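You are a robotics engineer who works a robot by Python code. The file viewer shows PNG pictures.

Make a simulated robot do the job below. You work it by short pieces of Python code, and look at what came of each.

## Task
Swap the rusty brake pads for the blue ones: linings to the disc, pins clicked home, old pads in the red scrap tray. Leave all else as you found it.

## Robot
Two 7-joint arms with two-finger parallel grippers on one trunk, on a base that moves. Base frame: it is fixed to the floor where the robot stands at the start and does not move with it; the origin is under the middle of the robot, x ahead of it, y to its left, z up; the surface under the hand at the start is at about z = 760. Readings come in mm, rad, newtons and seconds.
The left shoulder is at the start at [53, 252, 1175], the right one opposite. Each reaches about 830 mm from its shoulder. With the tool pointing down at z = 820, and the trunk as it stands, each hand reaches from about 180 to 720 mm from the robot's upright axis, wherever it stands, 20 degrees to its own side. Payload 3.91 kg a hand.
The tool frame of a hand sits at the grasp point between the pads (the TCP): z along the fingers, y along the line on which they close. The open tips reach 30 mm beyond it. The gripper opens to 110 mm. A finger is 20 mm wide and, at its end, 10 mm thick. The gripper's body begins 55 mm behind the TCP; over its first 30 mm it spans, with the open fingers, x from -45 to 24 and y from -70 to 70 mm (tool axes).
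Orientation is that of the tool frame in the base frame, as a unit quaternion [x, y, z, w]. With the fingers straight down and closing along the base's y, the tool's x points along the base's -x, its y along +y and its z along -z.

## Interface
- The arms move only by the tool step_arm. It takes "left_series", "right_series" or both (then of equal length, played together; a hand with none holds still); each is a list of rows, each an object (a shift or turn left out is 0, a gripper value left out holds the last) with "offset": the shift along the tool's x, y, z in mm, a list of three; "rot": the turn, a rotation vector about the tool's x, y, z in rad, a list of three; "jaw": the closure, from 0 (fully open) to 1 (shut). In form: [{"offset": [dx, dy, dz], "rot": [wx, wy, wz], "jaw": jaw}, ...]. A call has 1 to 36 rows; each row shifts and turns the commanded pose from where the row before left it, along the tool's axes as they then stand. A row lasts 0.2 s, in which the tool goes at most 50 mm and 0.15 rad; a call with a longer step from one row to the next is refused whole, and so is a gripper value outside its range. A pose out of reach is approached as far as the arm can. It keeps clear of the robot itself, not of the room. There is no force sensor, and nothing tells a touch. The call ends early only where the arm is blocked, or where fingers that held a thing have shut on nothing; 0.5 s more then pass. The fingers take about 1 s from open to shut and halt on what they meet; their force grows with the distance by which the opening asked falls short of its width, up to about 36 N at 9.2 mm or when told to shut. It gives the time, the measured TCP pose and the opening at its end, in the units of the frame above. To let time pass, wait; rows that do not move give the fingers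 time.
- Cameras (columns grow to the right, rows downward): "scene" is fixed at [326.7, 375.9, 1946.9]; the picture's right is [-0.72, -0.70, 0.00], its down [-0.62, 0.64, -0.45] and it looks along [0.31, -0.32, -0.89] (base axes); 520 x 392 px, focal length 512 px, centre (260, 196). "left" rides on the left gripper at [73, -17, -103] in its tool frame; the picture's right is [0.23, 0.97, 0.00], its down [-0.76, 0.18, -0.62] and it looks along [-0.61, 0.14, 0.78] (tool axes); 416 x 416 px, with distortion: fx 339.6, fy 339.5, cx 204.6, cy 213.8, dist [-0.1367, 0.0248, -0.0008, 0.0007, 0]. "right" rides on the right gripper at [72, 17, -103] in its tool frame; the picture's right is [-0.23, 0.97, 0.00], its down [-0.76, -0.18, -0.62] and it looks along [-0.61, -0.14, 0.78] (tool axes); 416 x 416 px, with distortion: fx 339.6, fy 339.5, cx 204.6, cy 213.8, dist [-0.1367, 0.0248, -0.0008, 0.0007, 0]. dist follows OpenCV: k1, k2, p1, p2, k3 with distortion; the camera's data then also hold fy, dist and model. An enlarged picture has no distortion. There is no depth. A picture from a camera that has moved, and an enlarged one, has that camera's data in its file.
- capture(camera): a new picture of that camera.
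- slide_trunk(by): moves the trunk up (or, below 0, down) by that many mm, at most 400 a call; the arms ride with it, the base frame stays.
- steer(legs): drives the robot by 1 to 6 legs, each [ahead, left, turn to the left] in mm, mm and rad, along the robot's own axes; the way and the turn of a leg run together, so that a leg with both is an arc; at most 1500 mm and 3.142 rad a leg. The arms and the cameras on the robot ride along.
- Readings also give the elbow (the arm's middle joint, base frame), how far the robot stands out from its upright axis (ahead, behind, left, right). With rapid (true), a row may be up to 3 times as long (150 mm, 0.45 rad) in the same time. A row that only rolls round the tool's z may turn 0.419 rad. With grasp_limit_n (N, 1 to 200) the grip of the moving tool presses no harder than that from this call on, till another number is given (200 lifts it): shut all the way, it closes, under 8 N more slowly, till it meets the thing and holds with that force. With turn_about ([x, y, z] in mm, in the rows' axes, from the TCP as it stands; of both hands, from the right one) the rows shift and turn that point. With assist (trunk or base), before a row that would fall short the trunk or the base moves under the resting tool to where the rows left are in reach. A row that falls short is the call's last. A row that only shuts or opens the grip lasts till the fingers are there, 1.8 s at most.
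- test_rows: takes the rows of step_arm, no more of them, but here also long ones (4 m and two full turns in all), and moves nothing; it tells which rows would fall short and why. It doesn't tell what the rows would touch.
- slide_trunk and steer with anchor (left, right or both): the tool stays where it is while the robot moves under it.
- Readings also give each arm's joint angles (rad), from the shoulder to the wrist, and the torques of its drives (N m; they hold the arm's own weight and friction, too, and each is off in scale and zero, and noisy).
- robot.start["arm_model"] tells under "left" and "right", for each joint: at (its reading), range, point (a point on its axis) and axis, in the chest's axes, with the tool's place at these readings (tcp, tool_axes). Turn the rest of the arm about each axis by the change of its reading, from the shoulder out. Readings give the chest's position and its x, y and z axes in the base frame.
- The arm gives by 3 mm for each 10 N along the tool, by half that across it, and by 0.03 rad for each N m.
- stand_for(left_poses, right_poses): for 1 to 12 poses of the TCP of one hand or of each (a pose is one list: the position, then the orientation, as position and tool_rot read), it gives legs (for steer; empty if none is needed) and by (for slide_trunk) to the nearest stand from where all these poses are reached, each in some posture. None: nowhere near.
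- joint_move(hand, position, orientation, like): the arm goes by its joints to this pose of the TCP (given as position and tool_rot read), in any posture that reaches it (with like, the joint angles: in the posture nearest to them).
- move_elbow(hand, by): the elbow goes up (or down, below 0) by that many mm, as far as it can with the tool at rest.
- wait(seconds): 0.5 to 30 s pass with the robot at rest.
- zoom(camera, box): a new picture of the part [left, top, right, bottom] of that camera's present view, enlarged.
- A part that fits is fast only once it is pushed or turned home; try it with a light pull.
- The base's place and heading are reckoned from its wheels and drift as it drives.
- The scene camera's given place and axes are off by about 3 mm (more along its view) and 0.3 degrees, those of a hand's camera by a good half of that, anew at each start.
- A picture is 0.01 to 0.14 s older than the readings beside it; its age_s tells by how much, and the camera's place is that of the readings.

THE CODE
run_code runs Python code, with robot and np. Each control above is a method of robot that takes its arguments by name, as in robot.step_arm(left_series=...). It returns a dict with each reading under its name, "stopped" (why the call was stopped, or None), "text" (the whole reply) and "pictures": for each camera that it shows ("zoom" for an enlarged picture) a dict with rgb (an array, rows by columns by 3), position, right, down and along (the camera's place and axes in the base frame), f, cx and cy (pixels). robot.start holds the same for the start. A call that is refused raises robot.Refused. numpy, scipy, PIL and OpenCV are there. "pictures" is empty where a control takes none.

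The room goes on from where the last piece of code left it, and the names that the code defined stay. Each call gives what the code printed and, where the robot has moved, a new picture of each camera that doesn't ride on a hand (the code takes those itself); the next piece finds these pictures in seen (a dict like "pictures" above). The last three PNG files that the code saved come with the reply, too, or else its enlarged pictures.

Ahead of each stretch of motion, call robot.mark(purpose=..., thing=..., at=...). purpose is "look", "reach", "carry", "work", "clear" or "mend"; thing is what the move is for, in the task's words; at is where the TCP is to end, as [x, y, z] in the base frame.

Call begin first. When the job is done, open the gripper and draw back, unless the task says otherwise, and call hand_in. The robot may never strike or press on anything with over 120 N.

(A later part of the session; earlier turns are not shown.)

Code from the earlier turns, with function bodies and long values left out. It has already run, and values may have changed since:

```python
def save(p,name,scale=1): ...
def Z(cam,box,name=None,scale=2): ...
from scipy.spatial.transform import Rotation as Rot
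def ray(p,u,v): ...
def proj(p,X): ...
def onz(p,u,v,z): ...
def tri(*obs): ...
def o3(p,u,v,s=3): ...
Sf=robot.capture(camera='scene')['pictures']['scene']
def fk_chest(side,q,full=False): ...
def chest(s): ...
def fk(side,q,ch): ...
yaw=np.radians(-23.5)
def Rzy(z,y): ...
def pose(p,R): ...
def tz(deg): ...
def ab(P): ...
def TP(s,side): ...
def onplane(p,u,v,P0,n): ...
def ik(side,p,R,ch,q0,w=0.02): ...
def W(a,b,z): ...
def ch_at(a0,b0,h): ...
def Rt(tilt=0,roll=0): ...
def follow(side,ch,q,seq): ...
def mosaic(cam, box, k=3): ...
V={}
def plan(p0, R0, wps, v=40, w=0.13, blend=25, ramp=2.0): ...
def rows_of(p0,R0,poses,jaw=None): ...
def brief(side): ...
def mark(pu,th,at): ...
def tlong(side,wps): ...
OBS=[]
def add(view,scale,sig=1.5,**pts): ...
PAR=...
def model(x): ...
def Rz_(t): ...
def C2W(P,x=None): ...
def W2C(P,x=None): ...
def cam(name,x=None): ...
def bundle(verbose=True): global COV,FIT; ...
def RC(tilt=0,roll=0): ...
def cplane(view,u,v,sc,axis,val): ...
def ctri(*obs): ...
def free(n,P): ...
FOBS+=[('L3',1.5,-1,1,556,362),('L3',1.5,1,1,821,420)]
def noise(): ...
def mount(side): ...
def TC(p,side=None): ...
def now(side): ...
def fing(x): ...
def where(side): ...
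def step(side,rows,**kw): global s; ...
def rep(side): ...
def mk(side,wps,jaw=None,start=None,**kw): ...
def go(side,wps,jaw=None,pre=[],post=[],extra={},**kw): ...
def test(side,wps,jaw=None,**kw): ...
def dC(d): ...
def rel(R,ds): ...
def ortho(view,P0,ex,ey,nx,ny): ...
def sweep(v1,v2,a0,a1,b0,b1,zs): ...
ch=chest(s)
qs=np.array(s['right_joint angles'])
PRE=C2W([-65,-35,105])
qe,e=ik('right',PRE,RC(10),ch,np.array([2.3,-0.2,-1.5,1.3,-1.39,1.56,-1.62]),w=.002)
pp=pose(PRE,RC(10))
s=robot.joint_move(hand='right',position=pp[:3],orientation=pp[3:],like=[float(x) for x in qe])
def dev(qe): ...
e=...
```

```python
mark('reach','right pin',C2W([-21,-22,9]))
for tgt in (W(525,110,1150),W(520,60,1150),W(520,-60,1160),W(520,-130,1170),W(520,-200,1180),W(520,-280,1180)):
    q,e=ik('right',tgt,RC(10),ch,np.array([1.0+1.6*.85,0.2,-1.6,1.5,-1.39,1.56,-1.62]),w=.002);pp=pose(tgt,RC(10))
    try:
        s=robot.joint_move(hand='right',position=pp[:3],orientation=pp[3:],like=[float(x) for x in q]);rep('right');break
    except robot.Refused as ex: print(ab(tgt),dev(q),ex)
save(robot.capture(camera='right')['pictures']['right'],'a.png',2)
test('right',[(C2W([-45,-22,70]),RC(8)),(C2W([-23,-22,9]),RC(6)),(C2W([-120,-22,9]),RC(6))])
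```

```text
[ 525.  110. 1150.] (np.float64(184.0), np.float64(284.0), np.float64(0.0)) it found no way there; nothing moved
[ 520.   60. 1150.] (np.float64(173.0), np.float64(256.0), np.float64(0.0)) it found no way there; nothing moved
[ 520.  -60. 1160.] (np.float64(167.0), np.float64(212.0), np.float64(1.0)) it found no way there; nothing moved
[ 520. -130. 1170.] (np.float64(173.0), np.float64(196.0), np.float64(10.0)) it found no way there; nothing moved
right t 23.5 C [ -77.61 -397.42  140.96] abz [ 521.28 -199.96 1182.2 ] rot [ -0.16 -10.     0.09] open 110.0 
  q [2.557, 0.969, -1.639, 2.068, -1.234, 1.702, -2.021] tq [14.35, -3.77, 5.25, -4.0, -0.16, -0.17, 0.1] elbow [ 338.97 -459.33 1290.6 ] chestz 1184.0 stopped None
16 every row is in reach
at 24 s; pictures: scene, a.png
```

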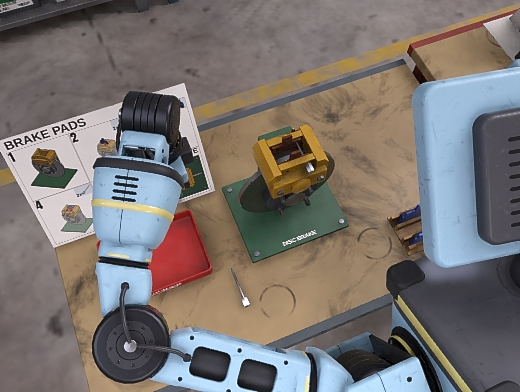

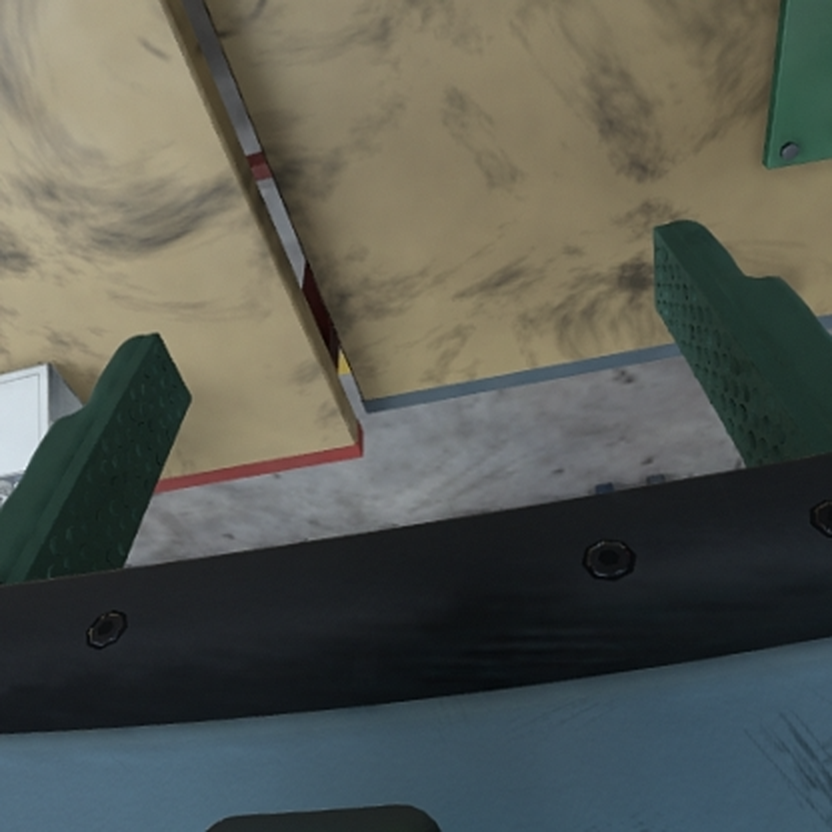

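```python
mark('reach','right pin',C2W([-22,-22,8.5]))
go('right',[(C2W([-45,-45,85]),RC(7)),(C2W([-32,-22,45]),RC(6))],jaw=[(0.2,27)],ramp=2.5)
V['R2']=mosaic('right',[70,30,370,290],3);save(V['R2'],'a.png',1.5)
```

```text
right t 26.6 C [-30.71 -20.61  43.86] abz [ 569.48  176.68 1085.09] rot [-0.1  -6.22  0.08] open 26.6 
  q [2.325, -0.155, -1.712, 1.272, -1.285, 1.478, -1.738] tq [21.03, 3.6, 5.18, -3.83, -0.16, -0.08, 0.08] elbow [ 464.86 -120.64 1284.3 ] chestz 1184.0 stopped None
at 27 s; pictures: scene, a.png
```

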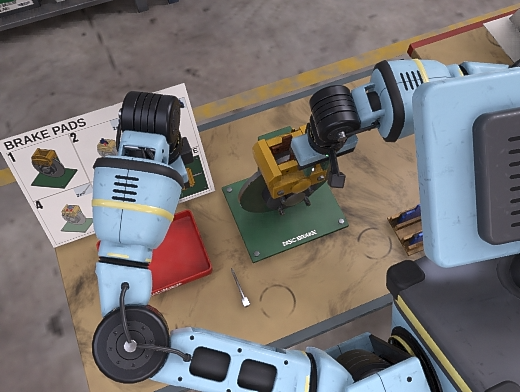

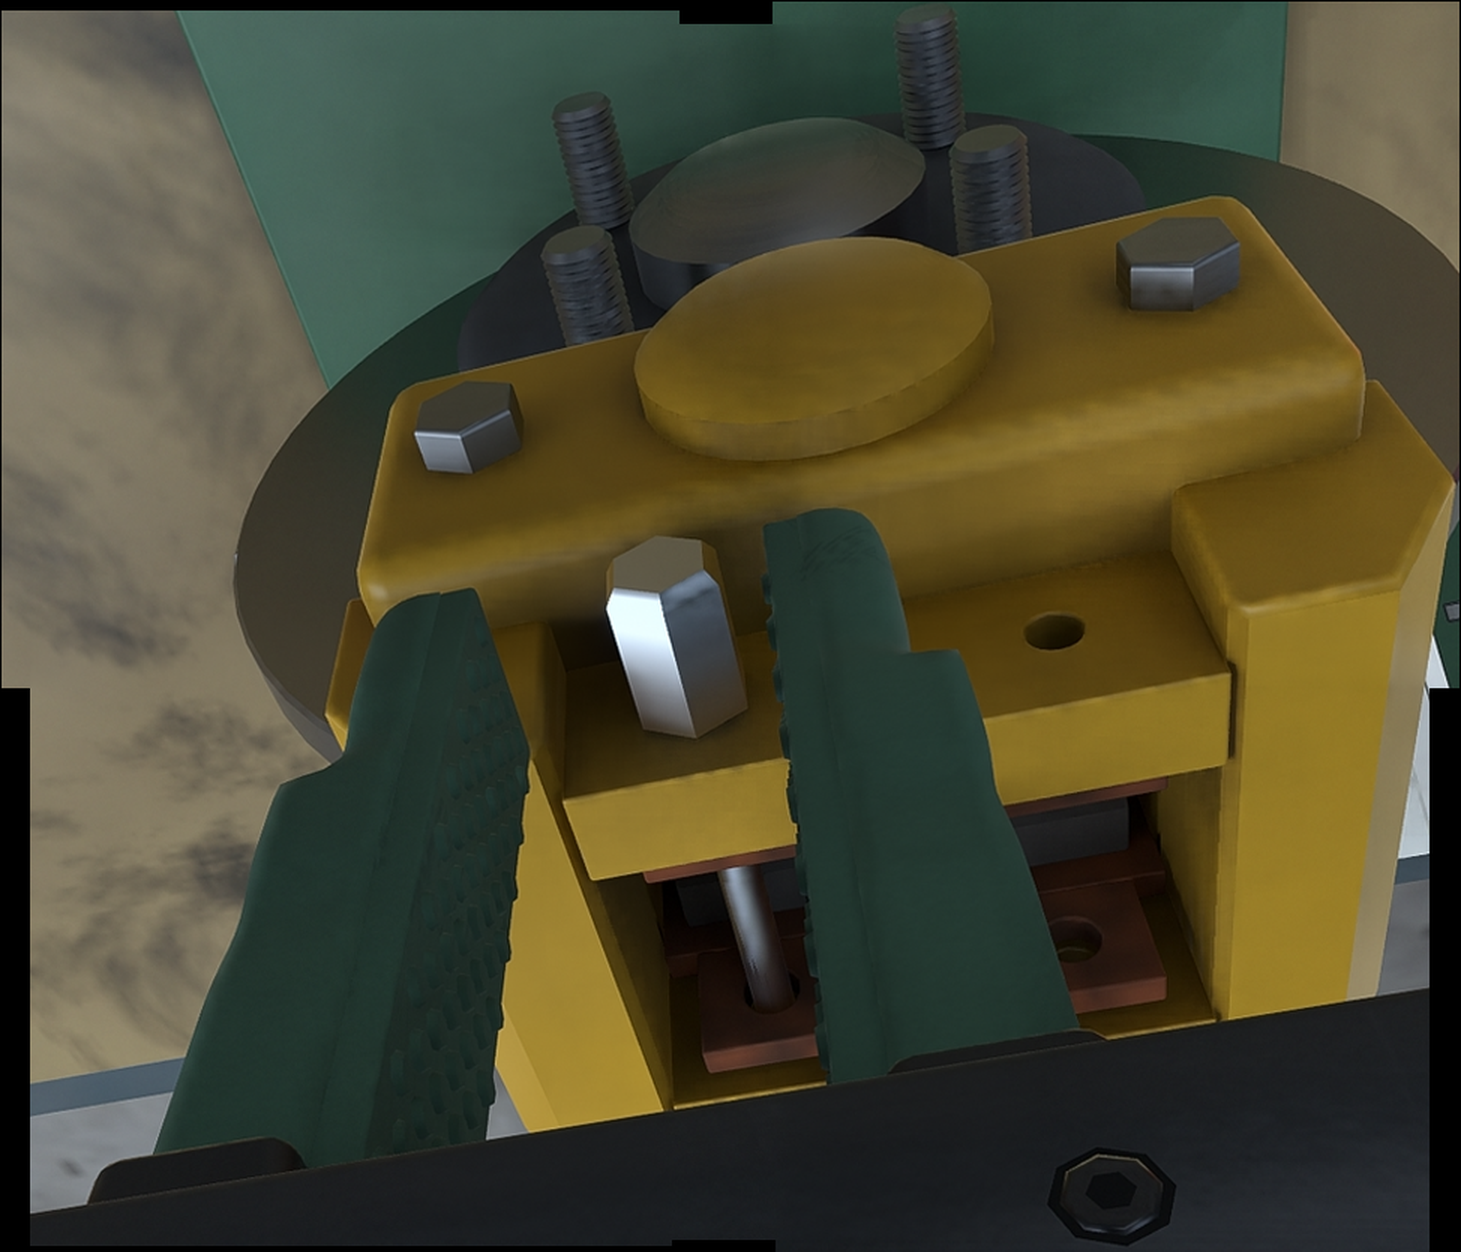

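```python
add('R2',1.5,FR=(564,800),BR=(591,881),FL=(1229,673),BL=(1228,766),ridR=(695,738),endR=(662,563),sR=(472,473),sL=(1193,309),rFR=(674,1106),rFL=(1216,1010),padNL=(1167,789),padNR=(647,883),holeL=(1054,631))
add('S7',3,holeL=(717,923));free('holeL',(0,22,-13.6));PAR['holeL_a']=(0,.01)
FOBS+=[('R2',1.5,-1,1,475,588),('R2',1.5,-1,-1,529,748),('R2',1.5,1,1,764,525)]
for k in list(PAR):
    if '_np' in k: PAR[k]=(0,.5)
    if '_nr' in k: PAR[k]=(0,.0015)
def newview(g):
    for i in range(3): PAR[f'{g}_np{i}']=(0,.5);PAR[f'{g}_nr{i}']=(0,.0015)
newview('R2');newview('L9')
bundle();noise()
def TV(name):
    # hand pose as the picture shows it
    p=V[name];c0=cam(dict(p,grp=''));c1=cam(name);T,R=TC(p)
    A0=np.stack([c0['right'],c0['down'],c0['along']],1);A1=np.stack([c1['right'],c1['down'],c1['along']],1);D=A1@A0.T
    return c1['position']+D@(T-c0['position']),D@R
def show(TR,n=''): print(n,'C',W2C(TR[0]),'rot',np.degrees(Rot.from_matrix(TR[1]@RC(0).T).as_rotvec()@Rz_(yaw)))
for k in('L2','L3','L5','L6','R2'): show(TV(k),k+' vis');show(TC(V[k]),k+' cam');show(TP(V[k]['state'],V[k]['cam']),k+' tcp')
```

```text
S0 rms 0.72 {}
L0 rms 0.84 {'brRc': [-2.1, 0.5]}
R0 rms 1.03 {}
S2 rms 0.34 {}
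L0b rms 0.26 {}
R1 rms 0.24 {}
L1 rms 0.77 {}
L2 rms 0.85 {'brLi': [2.0, 2.2]}
L3 rms 0.75 {'BL': [-2.0, 0.1]}
L6 rms 1.24 {'sL': [-2.7, -1.9]}
L5 rms 0.63 {}
L9 rms 0.34 {}
R2 rms 1.47 {'endR': [-3.1, 0.8], 'rFL': [-0.3, 5.8]}
S7 rms 0.10 {}
extra [ 0.4 -0.1 -0.5 -1.7 -1.1  1.1 -0.9 -0.9 -0.4  0.5  0.  -0.4 -0.1  0.1  1.4 -0.6  0.4 -0.1  0.9 -0.8  0.3  1.3  0.4  0.3 -0.4 -0.5 -0.2 -0.3  0.8  2.5 -0.3
  0.1]
ca=600.26±0.43, cb=197.57±0.28, cz=1041.73±0.81, cyaw=-0.0027±0.0014, w=38.56±0.08, t=13.54±0.11, D=74.48±0.21, ba1=-56.83±0.40, ba2=130.67±0.61, bb=113.89±0.25, bz=-264.97±0.85, pb=21.99±0.07, ra=-0.73±0.19, rz=-6.11±0.24, ea=-20.65±0.25, pz=-13.46±0.37, bra=-7.81±0.16, bri=39.93±0.12, bro=55.78±0.14, brc=67.82±0.18, brz=-0.32±0.22, brcz=-16.60±0.32, ox=-0.20±0.79, oy=0.45±1.30, oyaw=0.0010±0.0021, scenep0=1.21±1.65, scener0=-0.0024±0.0015, scenep1=-0.15±1.59, scener1=0.0074±0.0014, scenep2=0.27±1.84, scener2=-0.0012±0.0015, leftp0=1.83±0.20, leftr0=0.0025±0.0014, leftp1=0.60±0.46, leftr1=0.0018±0.0012, leftp2=0.32±0.62, leftr2=0.0035±0.0011, rightp0=1.31±0.26, rightr0=0.0025±0.0017, rightp1=0.41±0.49, rightr1=0.0006±0.0015, rightp2=-1.01±0.62, rightr2=-0.0011±0.0012, fw=9.75±0.07, fz=29.76±0.63, fo=0.84±0.10, fx=0.01±0.19, sL_a=-19.68±0.38, sL_b=46.96±0.23, sL_z=-46.38±0.64, sR_a=-20.80±0.27, sR_b=-45.97±0.15, sR_z=-44.38±0.41, padNL_a=20.82±2.12, padNL_b=33.12±0.50, padNL_z=-5.31±2.11, padNR_a=19.13±1.59, padNR_b=-32.83±0.47, padNR_z=-3.59±1.59, tD_a=-53.04±0.51, tD_b=44.53±0.29, tD_z=-267.64±1.21, tE_a=-53.00±0.56, tE_b=-43.56±0.29, tE_z=-268.40±1.48, holeL_a=-0.0000±0.0100, holeL_b=22.02±0.14, holeL_z=-13.73±0.26
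L0 [-0.03  0.2   0.07] [-0.68  0.02 -1.59]
L1 [-0.02  0.43 -0.22] [ 0.04  0.69 -0.12]
L2 [ 1.    0.4  -0.55] [-0.53  1.25  1.  ]
L3 [ 0.43 -0.28  0.07] [0.45 0.37 0.74]
L5 [-0.05  1.2  -0.14] [-0.92 -0.25 -0.02]
L6 [-0.6   0.23  0.48] [-0.52 -0.23 -0.22]
L9 [-0.01 -0.13  0.  ] [ 0.64  0.04 -0.4 ]
R0 [-0.06 -0.43  0.19] [ 0.58 -0.76  0.37]
R1 [-0.06 -0.22 -0.09] [ 1.31 -0.06 -0.75]
R2 [-1.53 -0.91  0.38] [ 0.66 -1.07  0.53]
L2 vis C [-33.91  22.45  53.65] rot [-0.1  -9.77  0.13]
L2 cam C [-33.54  21.31  52.99] rot [-0.2  -9.76  0.12]
L2 tcp C [-33.51  21.53  54.57] rot [-0.1  -9.74  0.16]
L3 vis C [-20.8   21.29   6.8 ] rot [ 0.03 -3.24 -0.25]
L3 cam C [-20.49  20.87   7.09] rot [-0.   -3.28 -0.23]
L3 tcp C [-20.82  21.96   6.57] rot [-0.02 -3.28 -0.25]
L5 vis C [-35.59  21.21   9.34] rot [-0.04 -4.04  0.01]
L5 cam C [-36.46  21.07   8.35] rot [-0.04 -3.99  0.02]
L5 tcp C [-36.51  20.66   9.77] rot [-0.11 -4.    0.09]
L6 vis C [-116.31   20.7     9.7 ] rot [-0.09 -3.38 -0.24]
L6 cam C [-116.98   21.2     9.85] rot [-0.08 -3.35 -0.24]
L6 tcp C [-117.24   20.01   10.67] rot [ 0.09 -3.26 -0.25]
R2 vis C [-31.53 -22.47  42.35] rot [-0.11 -6.18 -0.02]
R2 cam C [-30.73 -20.97  43.36] rot [-0.1  -6.22  0.04]
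R2 tcp C [-30.29 -22.47  40.37] rot [-0.12 -6.23 -0.16]
at 27 s; pictures: none, as the robot has not moved
```

```python
OBS[:]=[o for o in OBS if not(o[0]=='R2' and o[1]=='rFL')]
mark('reach','right pin',C2W([-22.3,-22,8]))
go('right',[(C2W([-22.3,-22,8]),RC(5.5))],jaw=23,start=TV('R2'),v=18)
V['R3']=mosaic('right',[90,50,370,290],3);save(V['R3'],'a.png',1.5)
```

```text
right t 27.7 C [-21.57 -20.16   9.98] abz [ 578.64  177.46 1051.72] rot [ 0.17 -5.33 -0.09] open 22.7 
  q [2.26, -0.164, -1.745, 1.248, -1.316, 1.436, -1.754] tq [21.53, 3.0, 5.55, -3.06, -0.13, -0.13, 0.1] elbow [ 475.78 -117.42 1262.6 ] chestz 1184.0 stopped None
at 28 s; pictures: scene, a.png
```

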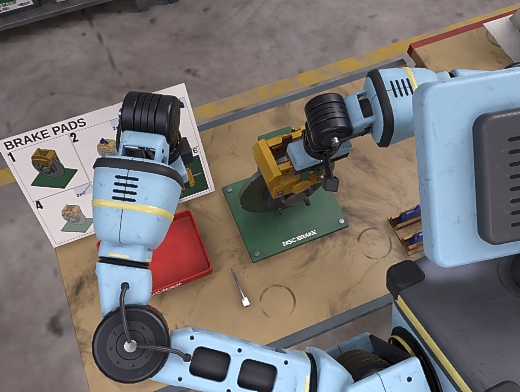

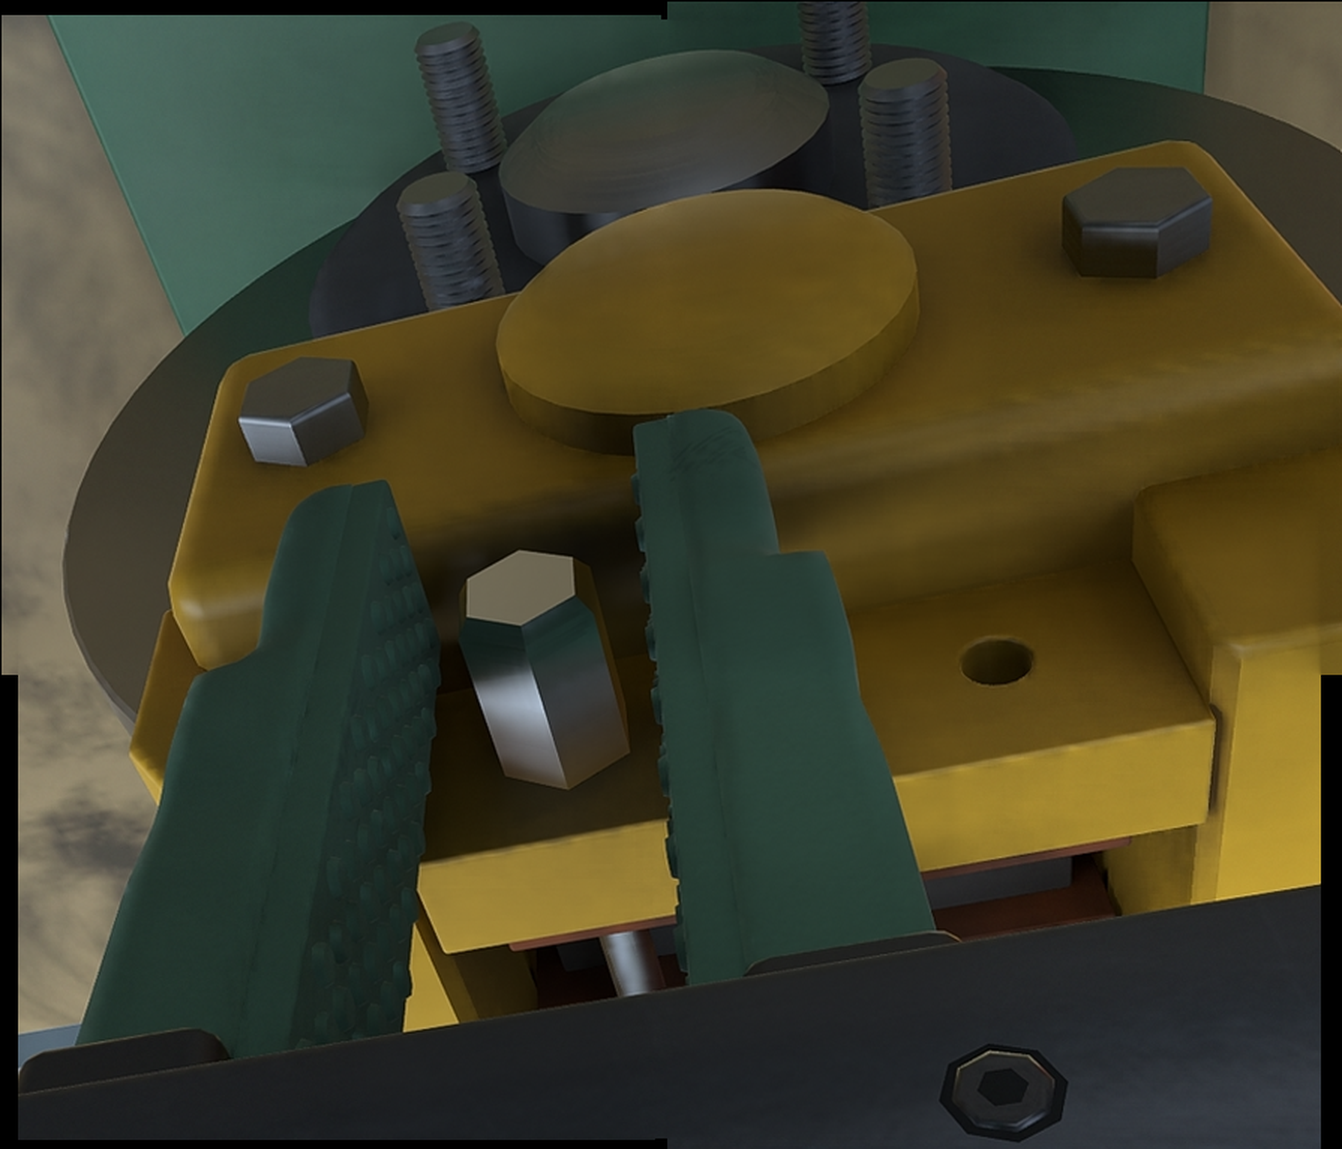

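```python
def newview(g):
    for i in range(3): PAR[f'{g}_np{i}']=(0,.8);PAR[f'{g}_nr{i}']=(0,.0015)
for g in {k.split('_n')[0] for k in PAR if '_np' in k}|{'R3'}: newview(g)
add('R3',1.5,BR=(444,953),FL=(1214,720),BL=(1206,823),ridR=(568,789),endR=(521,588),sR=(305,465),sL=(1157,277),holeL=(997,661),padNL=(1130,847),padNR=(511,950))
def tcpres(x):
    r=[];seen_=set()
    for v in sorted({o[0] for o in OBS}):
        p=V[v];g=p.get('grp',v)
        if p['cam']=='scene' or g in seen_: continue
        seen_.add(g)
        if 'dT' not in p:
            A=np.stack([p['right'],p['down'],p['along']],1);T0,R0_=TC(p);T1,R1=TP(p['state'],p['cam']);p['dT']=(A.T@(T1-T0),A.T@Rot.from_matrix(R1@R0_.T).as_rotvec())
        r+=[(x[f'{g}_np{i}']-p['dT'][0][i])/.8 for i in range(3)]+[(x[f'{g}_nr{i}']-p['dT'][1][i])/.0017 for i in range(3)]
    return np.array(r)
EXTRA=[fing,tcpres];bundle();noise()
for k in('R2','R3'): show(TV(k),k+' vis');show(TC(V[k]),k+' cam');show(TP(V[k]['state'],V[k]['cam']),k+' tcp')
```

```text
S0 rms 0.73 {'brRi': [-0.2, 2.0]}
L0 rms 0.86 {'FL': [2.0, 0.2], 'brRc': [-2.2, 0.3]}
R0 rms 0.97 {}
S2 rms 0.37 {}
L0b rms 0.31 {}
R1 rms 0.13 {}
L1 rms 0.75 {}
L2 rms 0.86 {'brLi': [2.1, 2.1]}
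L3 rms 0.77 {}
L6 rms 1.23 {'sL': [-2.3, -2.0]}
L5 rms 0.62 {}
L9 rms 0.22 {}
R2 rms 0.89 {'endR': [-3.0, 0.9]}
S7 rms 0.32 {}
R3 rms 0.52 {}
extra [ 0.1 -0.  -0.7 -1.4 -0.8  1.  -0.7 -0.9 -0.2  0.3  0.1 -0.6 -0.3  0.3  1.1 -0.5  0.3 -0.   1.  -0.8  0.4  1.4  0.3  0.3 -0.3 -0.6 -0.1 -0.4  0.8  2.4 -0.3
  0.1]
extra [ 0.5 -0.1 -0.7 -0.5  0.2  0.5  0.1  0.6 -0.2  0.5  0.5 -1.   1.  -0.8  0.4 -0.  -0.3  0.1 -0.8  0.2 -0.4  0.1 -0.   0.3  0.5  0.7  0.7 -0.2  0.1  0.6  0.1
  0.5  1.7 -0.6 -0.9 -1.  -0.2  0.5  0.3  0.7  0.3  0.6  0.5  0.9 -0.9 -0.1  0.4 -1.   0.7  1.5  0.   0.7  0.  -1.  -0.1  0.6 -2.3  0.2  0.7 -0.8 -0.2 -0.3
 -0.3  0.2 -0.9 -0.1]
ca=600.16±0.42, cb=197.52±0.25, cz=1042.00±0.79, cyaw=-0.0038±0.0013, w=38.53±0.08, t=13.53±0.10, D=74.56±0.21, ba1=-56.70±0.39, ba2=130.70±0.58, bb=113.83±0.24, bz=-264.66±0.80, pb=21.95±0.07, ra=-0.71±0.19, rz=-6.10±0.23, ea=-20.58±0.25, pz=-13.46±0.36, bra=-7.75±0.16, bri=39.91±0.12, bro=55.75±0.14, brc=67.79±0.18, brz=-0.38±0.22, brcz=-16.64±0.32, ox=-0.15±0.77, oy=0.92±1.25, oyaw=0.0010±0.0019, scenep0=0.96±1.62, scener0=-0.0018±0.0014, scenep1=0.25±1.56, scener1=0.0077±0.0014, scenep2=0.56±1.84, scener2=-0.0002±0.0014, leftp0=1.88±0.18, leftr0=0.0020±0.0013, leftp1=0.52±0.46, leftr1=0.0014±0.0010, leftp2=0.34±0.62, leftr2=0.0039±0.0010, rightp0=1.13±0.25, rightr0=0.0018±0.0016, rightp1=0.37±0.48, rightr1=0.0018±0.0014, rightp2=-1.23±0.62, rightr2=-0.0014±0.0010, fw=9.76±0.07, fz=29.71±0.63, fo=0.84±0.10, fx=0.02±0.19, sL_a=-19.67±0.36, sL_b=46.80±0.22, sL_z=-46.28±0.62, sR_a=-20.73±0.26, sR_b=-45.97±0.14, sR_z=-44.31±0.40, padNL_a=19.28±1.36, padNL_b=32.69±0.36, padNL_z=-3.72±1.31, padNR_a=19.21±1.32, padNR_b=-32.79±0.38, padNR_z=-3.71±1.28, tD_a=-52.87±0.49, tD_b=44.54±0.29, tD_z=-267.49±1.17, tE_a=-52.78±0.54, tE_b=-43.47±0.29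, tE_z=-268.39±1.45, holeL_a=-0.0000±0.0100, holeL_b=22.03±0.11, holeL_z=-13.77±0.19
L0 [-0.46  0.35  0.32] [-0.07 -0.11 -1.44]
L1 [ 0.12  0.26 -0.51] [-0.03  0.4   0.48]
L2 [ 0.95  0.6  -0.7 ] [-0.14  1.18  1.04]
L3 [ 0.49 -0.21  0.01] [ 0.15 -0.44  0.55]
L5 [-0.    1.42 -0.59] [-0.37 -0.04 -0.71]
L6 [-1.05  0.52  0.46] [-0.11  0.93  0.49]
L9 [ 0.25 -0.55 -0.24] [-0.54 -0.08 -0.93]
R0 [-0.36 -1.12  1.02] [-0.1  -1.21  1.58]
R1 [-0.61 -1.78 -0.15] [-0.16  0.03  0.94]
R2 [-1.53 -1.07  0.82] [ 0.14 -1.37  0.91]
R3 [-1.03 -1.96  1.14] [0.83 0.8  0.14]
R2 vis C [-31.17 -22.54  41.71] rot [-0.12 -6.21  0.01]
R2 cam C [-30.6  -20.96  43.1 ] rot [-0.1  -6.22  0.1 ]
R2 tcp C [-30.16 -22.46  40.1 ] rot [-0.12 -6.23 -0.09]
R3 vis C [-22.33 -20.83   7.45] rot [ 0.21 -5.29 -0.  ]
R3 cam C [-21.44 -20.14   9.72] rot [ 0.16 -5.33 -0.03]
R3 tcp C [-21.89 -20.9    7.5 ] rot [ 0.28 -5.32  0.04]
at 28 s; pictures: none, as the robot has not moved
```

```python
R=TV('R3')[1]
step('right',[dict(rel(R,[[0,-0.9,0]])[0],jaw=1),{'jaw':1}])
V['R4']=mosaic('right',[90,50,370,290],3);save(V['R4'],'a.png',1.5)
mark('work','right pin',C2W([-118,-22,7.5]))
step('right',rel(R,[[-d,0,0] for d in (1.5,2.5,4,6,8,10,11,11,11,11,9,7,4)]))
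V['R5']=mosaic('right',[90,50,370,290],3);save(V['R5'],'b.png',1.5)
V['S9']=mosaic('scene',[256,145,342,210],6);save(V['S9'],'c.png',3)
```

```text
right t 28.5 C [-21.22 -21.07   9.96] abz [ 578.85  176.54 1051.96] rot [ 0.28 -5.24  0.08] open 13.5 
  q [2.262, -0.162, -1.744, 1.253, -1.316, 1.438, -1.754] tq [21.82, 3.32, 5.66, -3.57, 0.03, 0.24, 0.0] elbow [ 471.5  -119.61 1261.1 ] chestz 1184.0 stopped None
right t 31.6 C [-117.98  -21.61    9.82] abz [ 482.09  176.37 1051.82] rot [ 0.25 -5.28 -0.1 ] open 13.5 
  q [2.335, -0.129, -1.714, 1.606, -1.302, 1.386, -1.443] tq [18.84, 4.39, 5.7, -3.36, -0.18, -0.06, 0.08] elbow [ 466.51 -129.96 1287.2 ] chestz 1182.3 stopped None
at 32 s; pictures: scene, a.png, b.png, c.png
```

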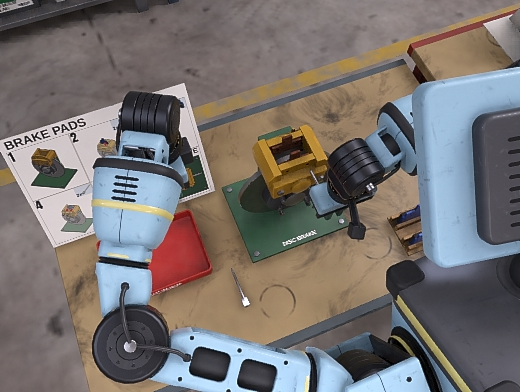

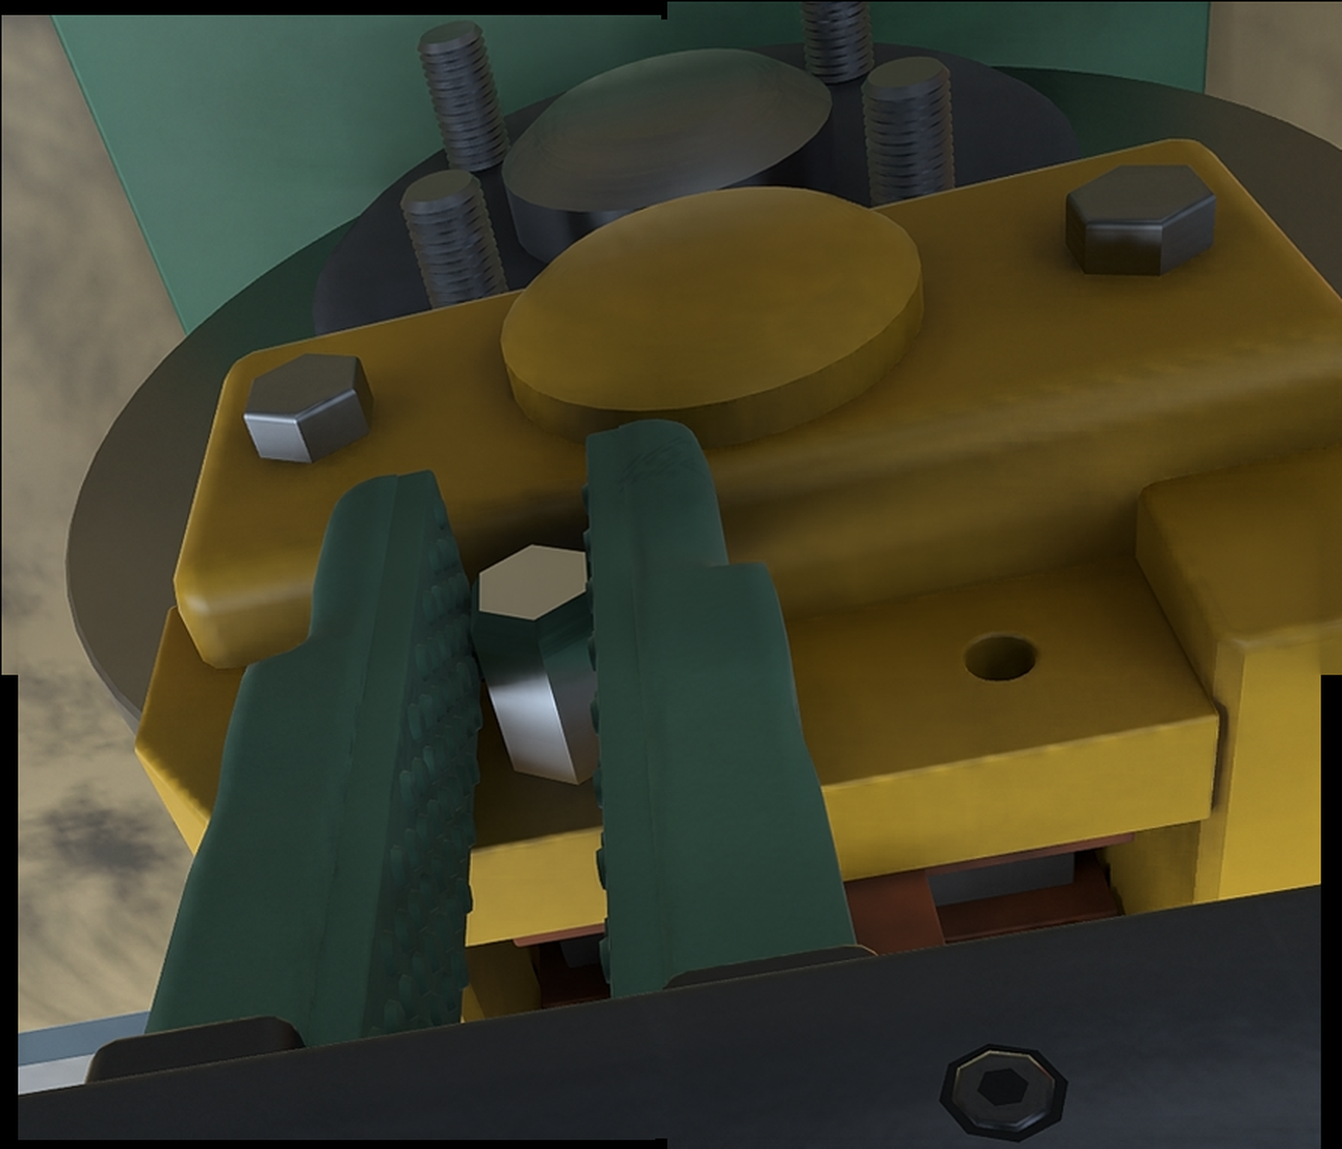

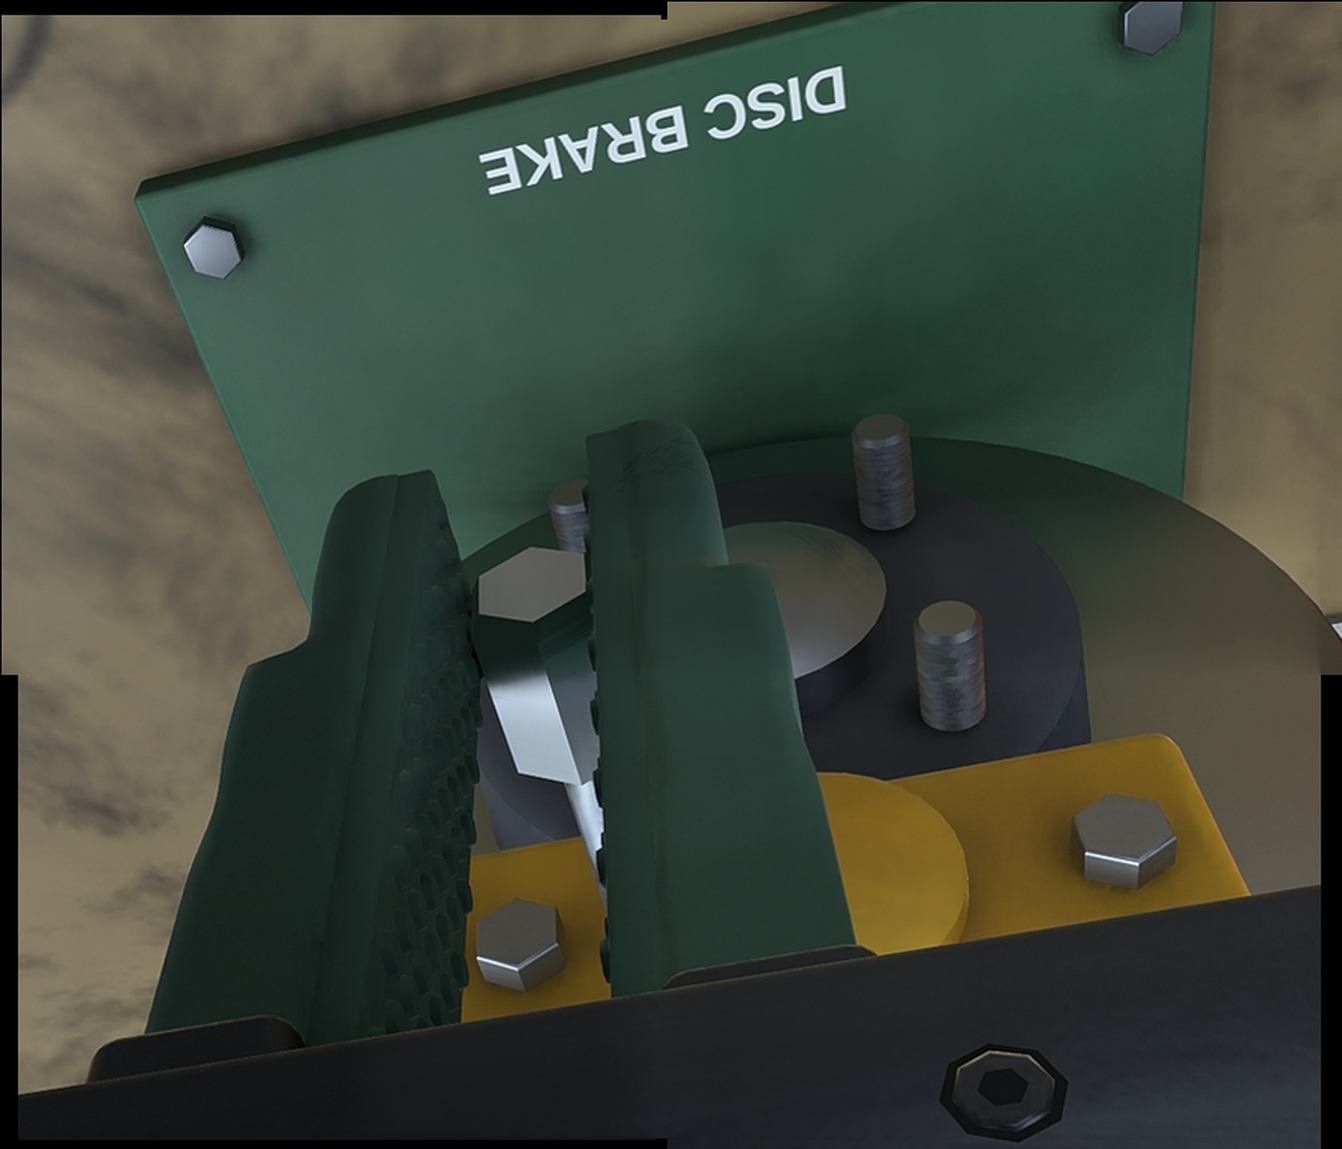

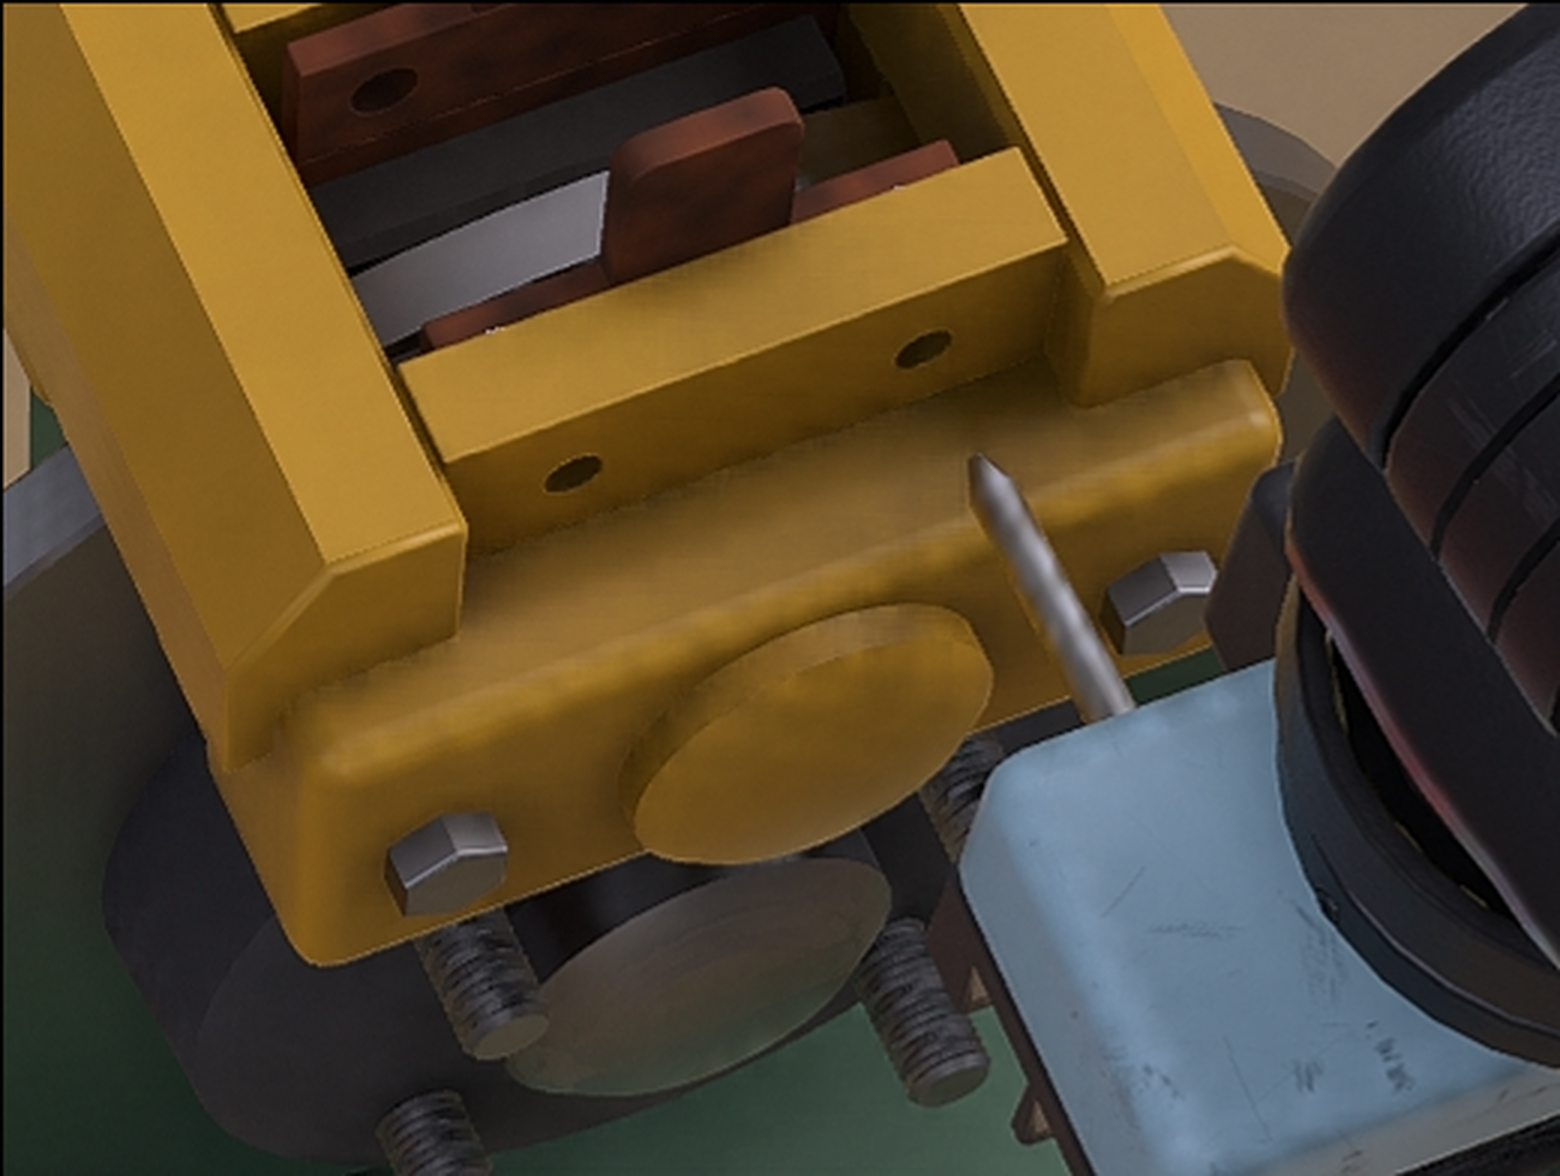

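```python
newview('R4');newview('R5')
add('R4',1.5,FL=(1218,716),BL=(1210,819),sR=(311,462),sL=(1161,274),holeL=(1001,657),padNL=(1133,843),padNR=(516,946))
add('R5',1.5,boFR=(212,250),tD=(846,109),tE=(479,153),sR=(523,991),sL=(1138,888))
add('S9',3,holeL=(573,473),holeR=(923,349));free('holeR',(0,-22,-13.7));PAR['holeR_a']=(0,.01)
bundle(False)
for k in('R4','R5'): show(TV(k),k+' vis')
print('tip',cplane('S9',979,456,3,2,-13.7),cplane('S9',979,456,3,1,-22))
for n,uv in dict(top=(715,312),l=(622,462),r=(791,404),shL=(443,522),shR=(961,346),hole=(527,540),holel=(495,549),lowL=(441,613),lowR=(985,425)).items(): print('far',n,cplane('S7',*uv,3,0,55.1))
print('far back',cplane('S7',430,495,3,2,-4.2),cplane('S7',947,318,3,2,-4.2),'near inner',cplane('S7',567,772,3,2,-4.2),cplane('S7',1090,590,3,2,-4.2))
for n,uv in dict(top=(860,594),l=(762,725),r=(938,660)).items(): print('near',n,cplane('S7',*uv,3,0,14))
def wtri(*obs):
    X,e=tri(*[o3(cam(v),u,w_,sc) for v,u,w_,sc in obs]);return ab(X),np.round(e,2)
print('blue1 holeL',wtri(('S1',776,832,3),('r1',683,254,2.5)),'holeR',wtri(('S1',1069,716,3),('r1',385,188,2.5)))
print('blue1 shL',wtri(('S1',723,828,3),('r1',758,280,2.5)),'shR',wtri(('S1',1162,655,3),('r1',308,181,2.5)))
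print('blue1 shL far',wtri(('S1',708,799,3),('r1',754,318,2.5)),'shR far',wtri(('S1',1145,626,3),('r1',303,220,2.5)))
print('blue1 lowL',wtri(('S1',648,898,3),('r1',784,266,2.5)),'lowR',wtri(('S1',1145,702,3),('r1',279,155,2.5)))
print('blue1 lining',wtri(('S1',605,808,3),('r1',734,366,2.5)))
print('rail',wtri(('S1',541,1071,3),('r1',858,184,2.5)),wtri(('S1',517,1019,3),('r1',848,240,2.5)),'base',wtri(('S1',510,1122,3),('r1',850,165,2.5)))
print('blue2 holeR',wtri(('R1',280,215,1.5),('r1',323,628,2.5),('S1',838,325,3)),'shR',wtri(('S1',925,268,3),('r1',250,634,2.5),('R1',240,234,1.5)))
```

```text
R4 vis C [-22.25 -21.43   7.97] rot [ 0.31 -5.19  0.05]
R5 vis C [-118.91  -22.12    7.71] rot [ 0.25 -5.34 -0.07]
tip [-15.29 -21.92 -13.7 ] [-15.17 -22.   -13.95]
far top [55.1   0.41 22.31]
far l [55.1  10.58 -3.5 ]
far r [ 55.1  -10.79  -3.61]
far shL [55.1  33.06 -3.05]
far shR [ 55.1  -32.46  -3.81]
far hole [ 55.1   22.12 -13.65]
far holel [ 55.1   26.18 -13.17]
far lowL [ 55.1   32.67 -23.5 ]
far lowR [ 55.1  -37.32 -23.82]
far back [59.67 32.74 -4.2 ] [ 59.46 -32.66  -4.2 ] near inner [19.78 32.58 -4.2 ] [ 19.51 -32.73  -4.2 ]
near top [14.    0.81 23.97]
near l [14.   11.28  1.91]
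near r [ 14.   -10.52   2.59]
blue1 holeL (array([418.66, -59.48, 829.33]), array([0.18, 0.18])) holeR (array([ 418.38, -103.46,  829.24]), array([0.21, 0.21]))
blue1 shL (array([418.99, -48.8 , 839.1 ]), array([0.22, 0.22])) shR (array([ 418.52, -114.09,  839.22]), array([0.09, 0.09]))
blue1 shL far (array([423.27, -48.45, 840.31]), array([0.12, 0.12])) shR far (array([ 423.13, -114.16,  839.24]), array([0.15, 0.15]))
blue1 lowL (array([418.91, -43.69, 820.01]), array([0.08, 0.08])) lowR (array([ 418.69, -119.43,  818.48]), array([0.02, 0.02]))
blue1 lining (array([433.81, -47.55, 814.14]), array([0.14, 0.14]))
rail (array([410.02, -32.01, 789.55]), array([0.14, 0.14])) (array([417.32, -31.91, 791.41]), array([0.07, 0.07])) base (array([409.33, -32.  , 772.29]), array([0.09, 0.09]))
blue2 holeR (array([ 478.38, -103.77,  830.63]), array([0.18, 0.19, 0.06])) shR (array([ 478.73, -114.24,  839.64]), array([0.15, 0.22, 0.11]))
at 32 s; pictures: none, as the robot has not moved
```

```python
Sc=cam(dict(Sf,cam='scene'))
for uv in ((97,243),(192,210),(213,272),(114,308)): print(ab(onz(Sc,*uv,790)))
def both(rl,rr,dl=0,dr=0,tst=False,**kw):
    global s
    rl=[{}]*dl+rl;rr=[{}]*dr+rr;n=max(len(rl),len(rr));rl=rl+[{}]*(n-len(rl));rr=rr+[{}]*(n-len(rr))
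    if tst: print(n,robot.test_rows(left_series=rl,right_series=rr)['text']);return
    s=robot.step_arm(left_series=rl,right_series=rr,**kw);rep('left');rep('right')
def now(side):
    T,R=TC(robot.capture(camera=side)['pictures'][side],side);T1,R1=TP(s,side)
    if side=='right': T=T+R@np.array([0.8,-0.9,1.9])
    return (T+T1)/2,Rot.from_matrix([R,R1]).mean().as_matrix()
ROUT=now('right');show(ROUT)
PARK=W(500,-330,1090)
rr=mk('right',[(W(472,90,1055),ROUT[1]),(PARK,ROUT[1])],ramp=3)
rl=mk('left',[(C2W([17.2,25,90]),RC(0,90)),(C2W([17.2,0,65]),RC(0,90))],jaw=[(0.2,21)],ramp=2.5,v=35)
both(rl,rr,dl=5,tst=True)
mark('reach','near rusty pad',C2W([17.2,0,33]))
both(rl,rr,dl=5)
V['L10']=mosaic('left',[50,0,370,290],3);save(V['L10'],'a.png',1.5)
```

```text
[709.56 658.79 790.  ]
[706.06 418.68 790.  ]
[535.52 425.44 790.  ]
[540.75 662.58 790.  ]
 C [-119.49  -22.29    7.2 ] rot [ 0.26 -5.3  -0.1 ]
16 every row is in reach
left t 35.1 C [16.54  0.89 63.85] abz [ 616.64  198.42 1106.08] rot [ -0.09   0.08 -90.29] open 21.8 
  q [2.288, 0.557, -1.655, 1.625, 1.847, -1.644, -0.515] tq [19.18, -0.27, 8.51, -3.45, -0.22, 0.03, -0.14] elbow [ 444.08  452.29 1264.9 ] chestz 1182.7 stopped None
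right t 35.1 C [ -96.32 -529.07   49.63] abz [ 501.76 -331.1  1091.86] rot [ 0.24 -5.32  0.04] open 13.5 
  q [2.466, 1.361, -1.768, 2.129, -1.391, 1.691, -2.363] tq [12.51, -6.68, 5.73, -2.22, -0.05, 0.01, 0.05] elbow [ 251.64 -518.79 1217.5 ] chestz 1182.7 stopped None
at 35 s; pictures: scene, a.png
```

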